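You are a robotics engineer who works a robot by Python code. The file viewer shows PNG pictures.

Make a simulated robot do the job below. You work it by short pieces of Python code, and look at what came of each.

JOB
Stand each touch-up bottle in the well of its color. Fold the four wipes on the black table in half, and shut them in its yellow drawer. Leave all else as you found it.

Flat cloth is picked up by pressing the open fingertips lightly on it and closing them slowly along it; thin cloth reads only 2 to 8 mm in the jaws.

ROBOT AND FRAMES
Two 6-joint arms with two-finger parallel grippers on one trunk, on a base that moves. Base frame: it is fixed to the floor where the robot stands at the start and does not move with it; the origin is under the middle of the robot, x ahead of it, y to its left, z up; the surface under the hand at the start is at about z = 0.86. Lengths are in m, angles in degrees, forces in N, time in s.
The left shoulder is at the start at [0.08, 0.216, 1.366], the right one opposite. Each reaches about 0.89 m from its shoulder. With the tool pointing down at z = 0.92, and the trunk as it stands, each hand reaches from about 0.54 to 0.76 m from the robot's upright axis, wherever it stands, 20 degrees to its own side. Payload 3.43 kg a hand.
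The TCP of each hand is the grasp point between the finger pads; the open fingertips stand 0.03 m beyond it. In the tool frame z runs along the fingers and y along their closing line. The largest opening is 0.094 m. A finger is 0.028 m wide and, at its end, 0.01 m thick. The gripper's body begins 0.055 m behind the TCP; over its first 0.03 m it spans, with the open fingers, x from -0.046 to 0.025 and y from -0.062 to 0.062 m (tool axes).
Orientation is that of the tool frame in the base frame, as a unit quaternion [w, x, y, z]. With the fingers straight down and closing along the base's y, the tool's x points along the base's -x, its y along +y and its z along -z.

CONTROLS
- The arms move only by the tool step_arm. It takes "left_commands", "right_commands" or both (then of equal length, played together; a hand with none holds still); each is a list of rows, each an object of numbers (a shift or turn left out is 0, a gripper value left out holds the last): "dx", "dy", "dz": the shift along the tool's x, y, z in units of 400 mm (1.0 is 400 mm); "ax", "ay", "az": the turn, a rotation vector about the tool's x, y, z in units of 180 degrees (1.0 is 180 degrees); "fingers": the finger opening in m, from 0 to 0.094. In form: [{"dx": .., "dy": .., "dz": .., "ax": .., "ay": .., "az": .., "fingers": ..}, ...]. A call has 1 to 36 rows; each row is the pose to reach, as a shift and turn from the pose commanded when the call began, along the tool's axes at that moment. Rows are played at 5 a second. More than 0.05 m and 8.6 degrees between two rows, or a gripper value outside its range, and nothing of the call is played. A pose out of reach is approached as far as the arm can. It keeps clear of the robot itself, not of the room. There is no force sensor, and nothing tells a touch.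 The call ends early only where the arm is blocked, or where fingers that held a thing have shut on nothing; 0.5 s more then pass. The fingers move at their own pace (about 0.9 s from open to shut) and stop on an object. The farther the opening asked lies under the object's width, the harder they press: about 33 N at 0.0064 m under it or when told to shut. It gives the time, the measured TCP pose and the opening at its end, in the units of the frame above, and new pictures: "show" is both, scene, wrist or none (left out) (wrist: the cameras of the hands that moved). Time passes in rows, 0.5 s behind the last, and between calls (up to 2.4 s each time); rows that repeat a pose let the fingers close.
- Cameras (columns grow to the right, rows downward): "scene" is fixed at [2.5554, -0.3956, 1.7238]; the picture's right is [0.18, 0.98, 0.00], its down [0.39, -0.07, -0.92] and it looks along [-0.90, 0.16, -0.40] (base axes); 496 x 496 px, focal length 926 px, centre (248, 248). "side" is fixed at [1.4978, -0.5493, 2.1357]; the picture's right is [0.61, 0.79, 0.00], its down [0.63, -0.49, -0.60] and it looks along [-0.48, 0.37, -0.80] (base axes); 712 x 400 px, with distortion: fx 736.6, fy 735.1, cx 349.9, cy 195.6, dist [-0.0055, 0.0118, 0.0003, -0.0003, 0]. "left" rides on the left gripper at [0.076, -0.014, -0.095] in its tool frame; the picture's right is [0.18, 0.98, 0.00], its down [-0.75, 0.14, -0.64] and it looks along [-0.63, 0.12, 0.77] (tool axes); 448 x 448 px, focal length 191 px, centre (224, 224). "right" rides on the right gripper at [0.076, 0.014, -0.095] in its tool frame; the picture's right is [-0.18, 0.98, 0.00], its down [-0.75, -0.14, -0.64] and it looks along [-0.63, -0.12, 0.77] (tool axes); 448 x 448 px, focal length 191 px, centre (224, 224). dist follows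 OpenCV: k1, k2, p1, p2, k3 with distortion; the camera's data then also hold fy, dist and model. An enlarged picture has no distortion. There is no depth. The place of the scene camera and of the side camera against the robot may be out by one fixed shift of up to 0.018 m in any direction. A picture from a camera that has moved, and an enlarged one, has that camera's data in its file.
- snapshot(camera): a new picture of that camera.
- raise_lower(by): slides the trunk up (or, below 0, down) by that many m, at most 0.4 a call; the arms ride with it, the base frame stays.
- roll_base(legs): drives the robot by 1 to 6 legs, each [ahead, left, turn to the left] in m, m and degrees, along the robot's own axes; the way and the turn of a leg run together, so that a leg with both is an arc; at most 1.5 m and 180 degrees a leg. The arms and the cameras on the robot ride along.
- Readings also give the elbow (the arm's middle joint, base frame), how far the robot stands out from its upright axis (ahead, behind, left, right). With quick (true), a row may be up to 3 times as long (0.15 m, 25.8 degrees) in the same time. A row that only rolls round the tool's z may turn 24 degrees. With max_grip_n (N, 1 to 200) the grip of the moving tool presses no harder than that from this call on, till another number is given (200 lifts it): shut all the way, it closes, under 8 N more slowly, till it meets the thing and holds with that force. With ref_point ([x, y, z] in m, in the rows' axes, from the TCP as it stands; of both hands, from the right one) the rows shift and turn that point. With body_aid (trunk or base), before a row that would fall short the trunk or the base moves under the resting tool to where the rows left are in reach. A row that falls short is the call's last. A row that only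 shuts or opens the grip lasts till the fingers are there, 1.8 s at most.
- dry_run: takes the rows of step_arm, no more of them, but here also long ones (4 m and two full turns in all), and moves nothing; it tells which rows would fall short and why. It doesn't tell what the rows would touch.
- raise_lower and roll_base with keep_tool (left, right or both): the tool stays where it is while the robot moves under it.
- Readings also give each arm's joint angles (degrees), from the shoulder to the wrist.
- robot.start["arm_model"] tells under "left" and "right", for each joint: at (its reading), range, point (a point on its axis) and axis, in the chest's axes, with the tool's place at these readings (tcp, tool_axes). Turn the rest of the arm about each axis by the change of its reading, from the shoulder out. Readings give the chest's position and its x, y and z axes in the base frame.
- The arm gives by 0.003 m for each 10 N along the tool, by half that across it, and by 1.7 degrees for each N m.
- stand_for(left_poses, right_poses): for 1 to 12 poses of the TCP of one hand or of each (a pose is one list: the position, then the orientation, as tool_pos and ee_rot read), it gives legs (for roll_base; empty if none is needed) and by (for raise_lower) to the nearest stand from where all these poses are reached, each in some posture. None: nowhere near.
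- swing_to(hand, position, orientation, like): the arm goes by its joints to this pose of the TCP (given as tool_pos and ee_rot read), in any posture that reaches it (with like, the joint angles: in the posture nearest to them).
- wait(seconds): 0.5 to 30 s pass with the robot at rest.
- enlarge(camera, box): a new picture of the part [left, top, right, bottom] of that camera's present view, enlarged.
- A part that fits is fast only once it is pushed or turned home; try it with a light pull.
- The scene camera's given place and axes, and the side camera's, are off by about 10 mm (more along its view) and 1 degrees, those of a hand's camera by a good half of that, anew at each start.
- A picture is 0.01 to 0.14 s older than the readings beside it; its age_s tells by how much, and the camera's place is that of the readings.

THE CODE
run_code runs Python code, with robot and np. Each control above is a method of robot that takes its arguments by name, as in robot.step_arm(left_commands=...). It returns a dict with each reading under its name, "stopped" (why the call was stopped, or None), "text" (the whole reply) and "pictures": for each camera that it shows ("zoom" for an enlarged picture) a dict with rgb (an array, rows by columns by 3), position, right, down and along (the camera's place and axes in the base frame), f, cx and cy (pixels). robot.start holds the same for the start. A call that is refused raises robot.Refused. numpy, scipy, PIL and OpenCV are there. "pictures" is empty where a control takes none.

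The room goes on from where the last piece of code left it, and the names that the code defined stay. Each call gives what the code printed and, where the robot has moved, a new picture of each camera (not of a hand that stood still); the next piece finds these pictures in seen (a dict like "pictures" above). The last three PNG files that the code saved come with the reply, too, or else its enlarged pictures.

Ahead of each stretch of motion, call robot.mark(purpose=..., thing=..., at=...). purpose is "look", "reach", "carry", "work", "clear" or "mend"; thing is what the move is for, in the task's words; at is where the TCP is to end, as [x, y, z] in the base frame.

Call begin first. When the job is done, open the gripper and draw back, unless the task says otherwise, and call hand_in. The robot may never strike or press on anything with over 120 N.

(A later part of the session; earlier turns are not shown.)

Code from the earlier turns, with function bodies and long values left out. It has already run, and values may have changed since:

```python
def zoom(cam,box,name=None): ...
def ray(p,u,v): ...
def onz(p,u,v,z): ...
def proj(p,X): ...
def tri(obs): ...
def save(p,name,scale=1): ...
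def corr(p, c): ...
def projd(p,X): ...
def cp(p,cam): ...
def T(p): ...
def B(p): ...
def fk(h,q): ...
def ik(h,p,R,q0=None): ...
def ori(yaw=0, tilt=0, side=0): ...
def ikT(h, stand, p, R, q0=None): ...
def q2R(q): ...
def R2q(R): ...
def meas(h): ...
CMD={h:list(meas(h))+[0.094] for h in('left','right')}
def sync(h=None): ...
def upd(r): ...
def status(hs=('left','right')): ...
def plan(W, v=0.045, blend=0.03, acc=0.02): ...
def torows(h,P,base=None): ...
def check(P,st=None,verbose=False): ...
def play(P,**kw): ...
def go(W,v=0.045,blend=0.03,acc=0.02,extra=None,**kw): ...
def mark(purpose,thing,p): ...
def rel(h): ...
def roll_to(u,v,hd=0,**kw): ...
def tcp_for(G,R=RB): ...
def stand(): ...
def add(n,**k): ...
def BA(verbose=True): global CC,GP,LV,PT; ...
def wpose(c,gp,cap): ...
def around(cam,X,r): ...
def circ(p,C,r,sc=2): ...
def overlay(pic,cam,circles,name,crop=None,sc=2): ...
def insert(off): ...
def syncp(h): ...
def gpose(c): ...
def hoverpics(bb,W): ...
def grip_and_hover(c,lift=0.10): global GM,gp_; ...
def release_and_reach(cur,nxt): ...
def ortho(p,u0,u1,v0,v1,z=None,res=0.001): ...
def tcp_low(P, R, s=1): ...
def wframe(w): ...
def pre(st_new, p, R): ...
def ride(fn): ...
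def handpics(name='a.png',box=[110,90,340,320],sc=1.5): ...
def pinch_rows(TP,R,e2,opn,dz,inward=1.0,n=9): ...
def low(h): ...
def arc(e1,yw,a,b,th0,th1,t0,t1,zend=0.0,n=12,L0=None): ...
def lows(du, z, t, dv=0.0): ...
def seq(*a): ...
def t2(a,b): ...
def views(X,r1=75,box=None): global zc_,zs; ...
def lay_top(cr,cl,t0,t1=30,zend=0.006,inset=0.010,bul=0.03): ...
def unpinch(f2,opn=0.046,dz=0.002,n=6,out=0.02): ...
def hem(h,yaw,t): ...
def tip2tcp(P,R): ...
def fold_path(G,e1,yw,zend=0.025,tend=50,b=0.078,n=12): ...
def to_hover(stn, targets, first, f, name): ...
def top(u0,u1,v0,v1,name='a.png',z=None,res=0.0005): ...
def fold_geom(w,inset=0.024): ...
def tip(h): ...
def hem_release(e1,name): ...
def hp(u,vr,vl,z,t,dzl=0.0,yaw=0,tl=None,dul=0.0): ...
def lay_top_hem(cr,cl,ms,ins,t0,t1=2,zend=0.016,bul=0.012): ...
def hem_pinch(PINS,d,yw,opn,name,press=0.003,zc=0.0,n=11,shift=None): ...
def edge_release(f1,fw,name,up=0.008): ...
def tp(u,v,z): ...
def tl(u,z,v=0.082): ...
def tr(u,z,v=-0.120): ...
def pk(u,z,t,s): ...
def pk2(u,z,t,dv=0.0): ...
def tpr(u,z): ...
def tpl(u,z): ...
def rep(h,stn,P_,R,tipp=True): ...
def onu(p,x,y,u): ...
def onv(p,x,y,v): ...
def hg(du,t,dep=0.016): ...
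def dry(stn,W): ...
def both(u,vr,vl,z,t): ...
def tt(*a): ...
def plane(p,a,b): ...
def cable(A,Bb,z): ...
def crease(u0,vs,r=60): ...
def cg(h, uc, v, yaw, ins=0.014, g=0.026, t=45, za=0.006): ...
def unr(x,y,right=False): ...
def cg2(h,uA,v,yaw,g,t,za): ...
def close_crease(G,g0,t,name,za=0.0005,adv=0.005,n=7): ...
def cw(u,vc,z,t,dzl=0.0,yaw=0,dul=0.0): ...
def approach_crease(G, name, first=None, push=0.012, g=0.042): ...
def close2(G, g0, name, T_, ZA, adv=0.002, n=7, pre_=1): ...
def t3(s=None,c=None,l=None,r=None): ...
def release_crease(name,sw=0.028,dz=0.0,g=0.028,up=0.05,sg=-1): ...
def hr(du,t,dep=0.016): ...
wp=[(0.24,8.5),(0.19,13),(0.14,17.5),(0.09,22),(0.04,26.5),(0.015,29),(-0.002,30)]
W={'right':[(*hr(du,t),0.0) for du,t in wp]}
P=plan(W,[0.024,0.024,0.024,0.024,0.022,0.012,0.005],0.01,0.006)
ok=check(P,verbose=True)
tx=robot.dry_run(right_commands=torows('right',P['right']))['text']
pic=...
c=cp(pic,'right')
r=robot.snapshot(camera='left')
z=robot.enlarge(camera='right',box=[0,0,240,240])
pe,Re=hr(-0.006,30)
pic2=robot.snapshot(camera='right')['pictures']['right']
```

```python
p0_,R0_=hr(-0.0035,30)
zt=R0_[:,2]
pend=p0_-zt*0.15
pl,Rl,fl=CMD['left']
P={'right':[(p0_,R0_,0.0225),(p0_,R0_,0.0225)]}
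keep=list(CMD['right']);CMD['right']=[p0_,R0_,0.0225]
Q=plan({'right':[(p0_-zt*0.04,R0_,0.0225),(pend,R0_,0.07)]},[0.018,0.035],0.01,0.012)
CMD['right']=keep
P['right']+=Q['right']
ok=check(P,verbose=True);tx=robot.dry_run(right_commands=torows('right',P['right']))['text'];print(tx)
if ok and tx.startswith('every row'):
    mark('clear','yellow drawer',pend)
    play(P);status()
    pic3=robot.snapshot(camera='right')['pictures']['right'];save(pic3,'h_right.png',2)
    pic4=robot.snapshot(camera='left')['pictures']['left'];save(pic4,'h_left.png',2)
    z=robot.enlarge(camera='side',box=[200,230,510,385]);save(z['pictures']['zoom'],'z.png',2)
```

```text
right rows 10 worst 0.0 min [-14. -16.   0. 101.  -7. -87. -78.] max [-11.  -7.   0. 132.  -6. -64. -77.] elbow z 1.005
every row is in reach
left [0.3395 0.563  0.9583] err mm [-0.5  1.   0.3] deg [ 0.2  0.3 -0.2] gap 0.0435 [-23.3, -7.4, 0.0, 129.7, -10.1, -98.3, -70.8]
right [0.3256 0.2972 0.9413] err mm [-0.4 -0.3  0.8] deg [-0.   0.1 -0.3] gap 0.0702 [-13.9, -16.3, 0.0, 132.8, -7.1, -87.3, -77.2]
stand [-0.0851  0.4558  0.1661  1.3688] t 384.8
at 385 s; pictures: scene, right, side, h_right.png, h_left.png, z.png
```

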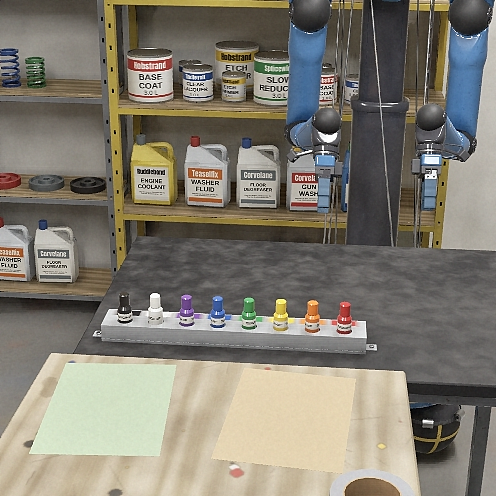

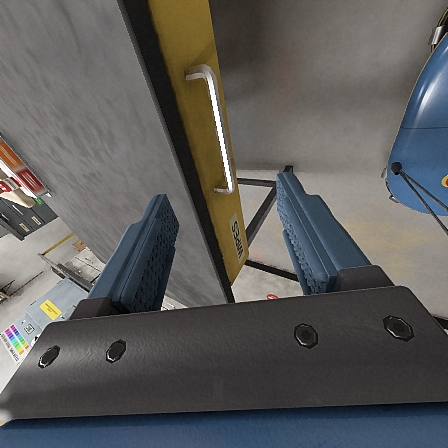

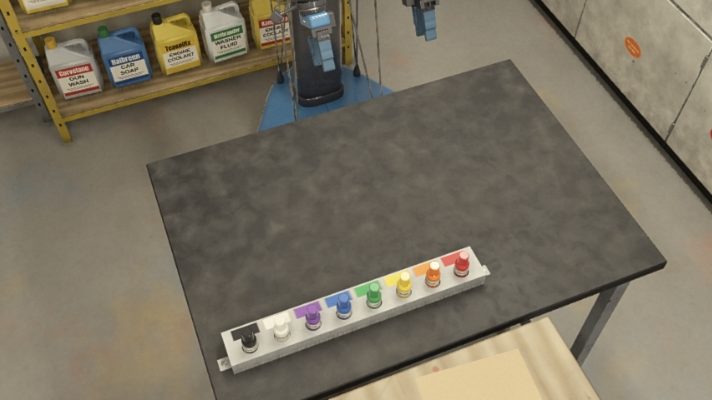

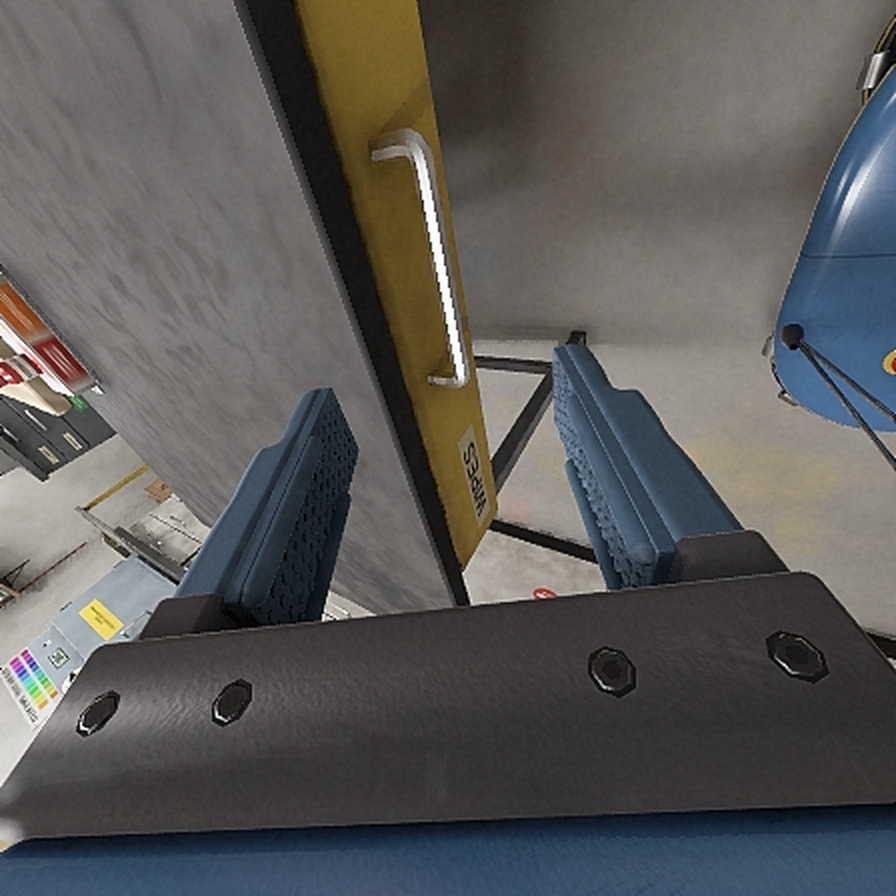

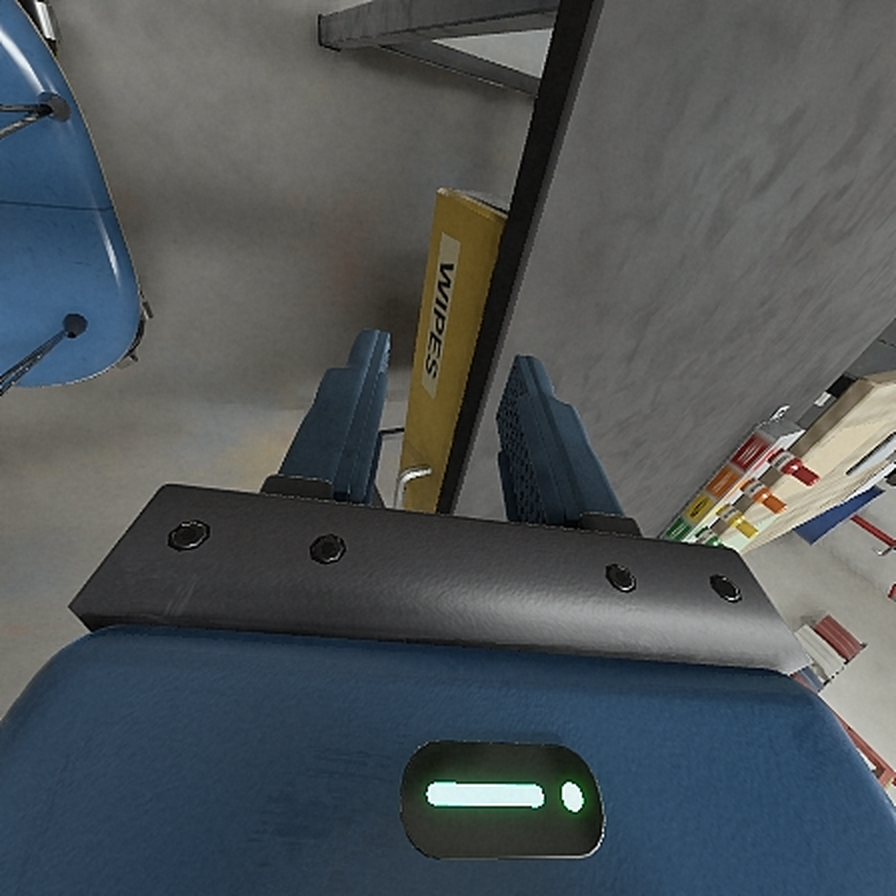

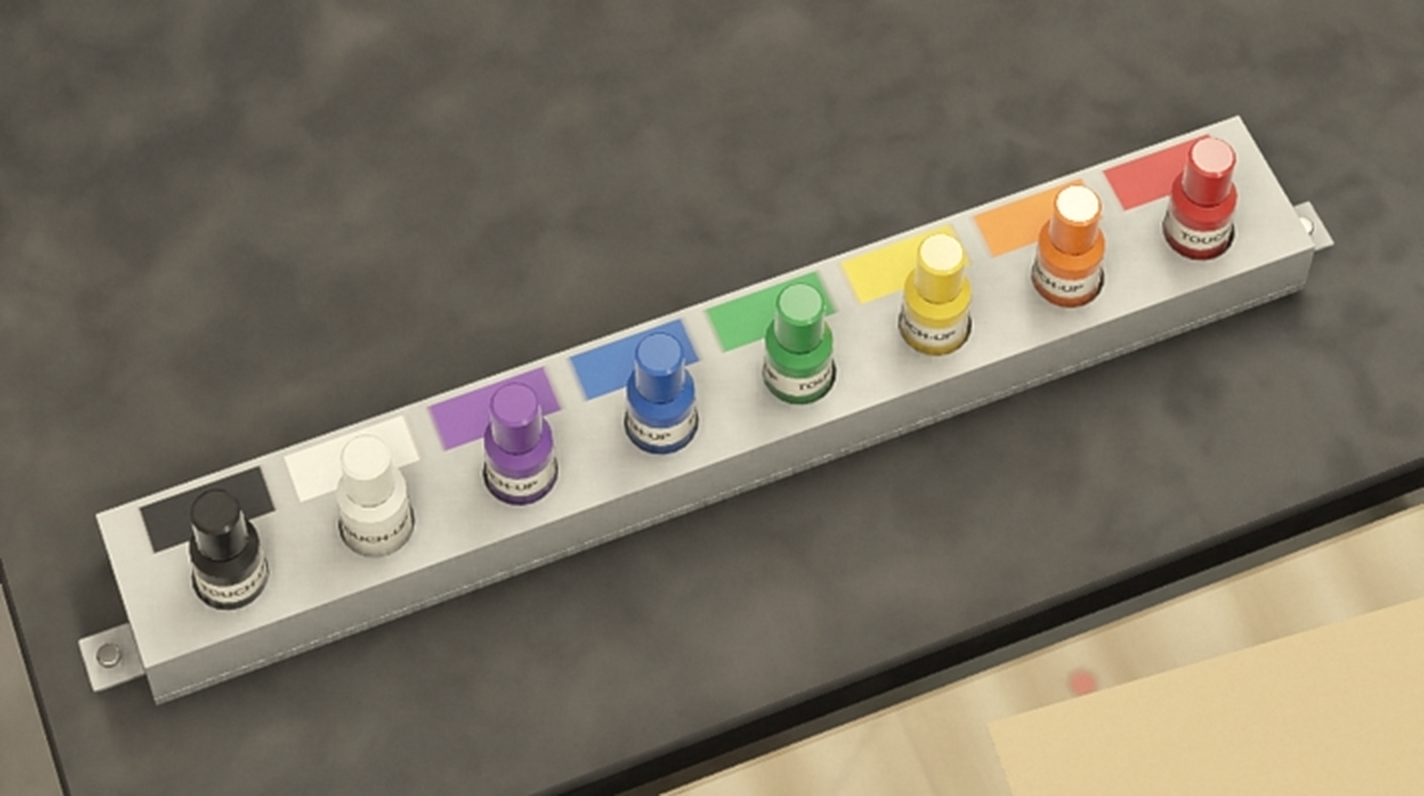

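Request:
hand_in()

```text
Handed in.
```

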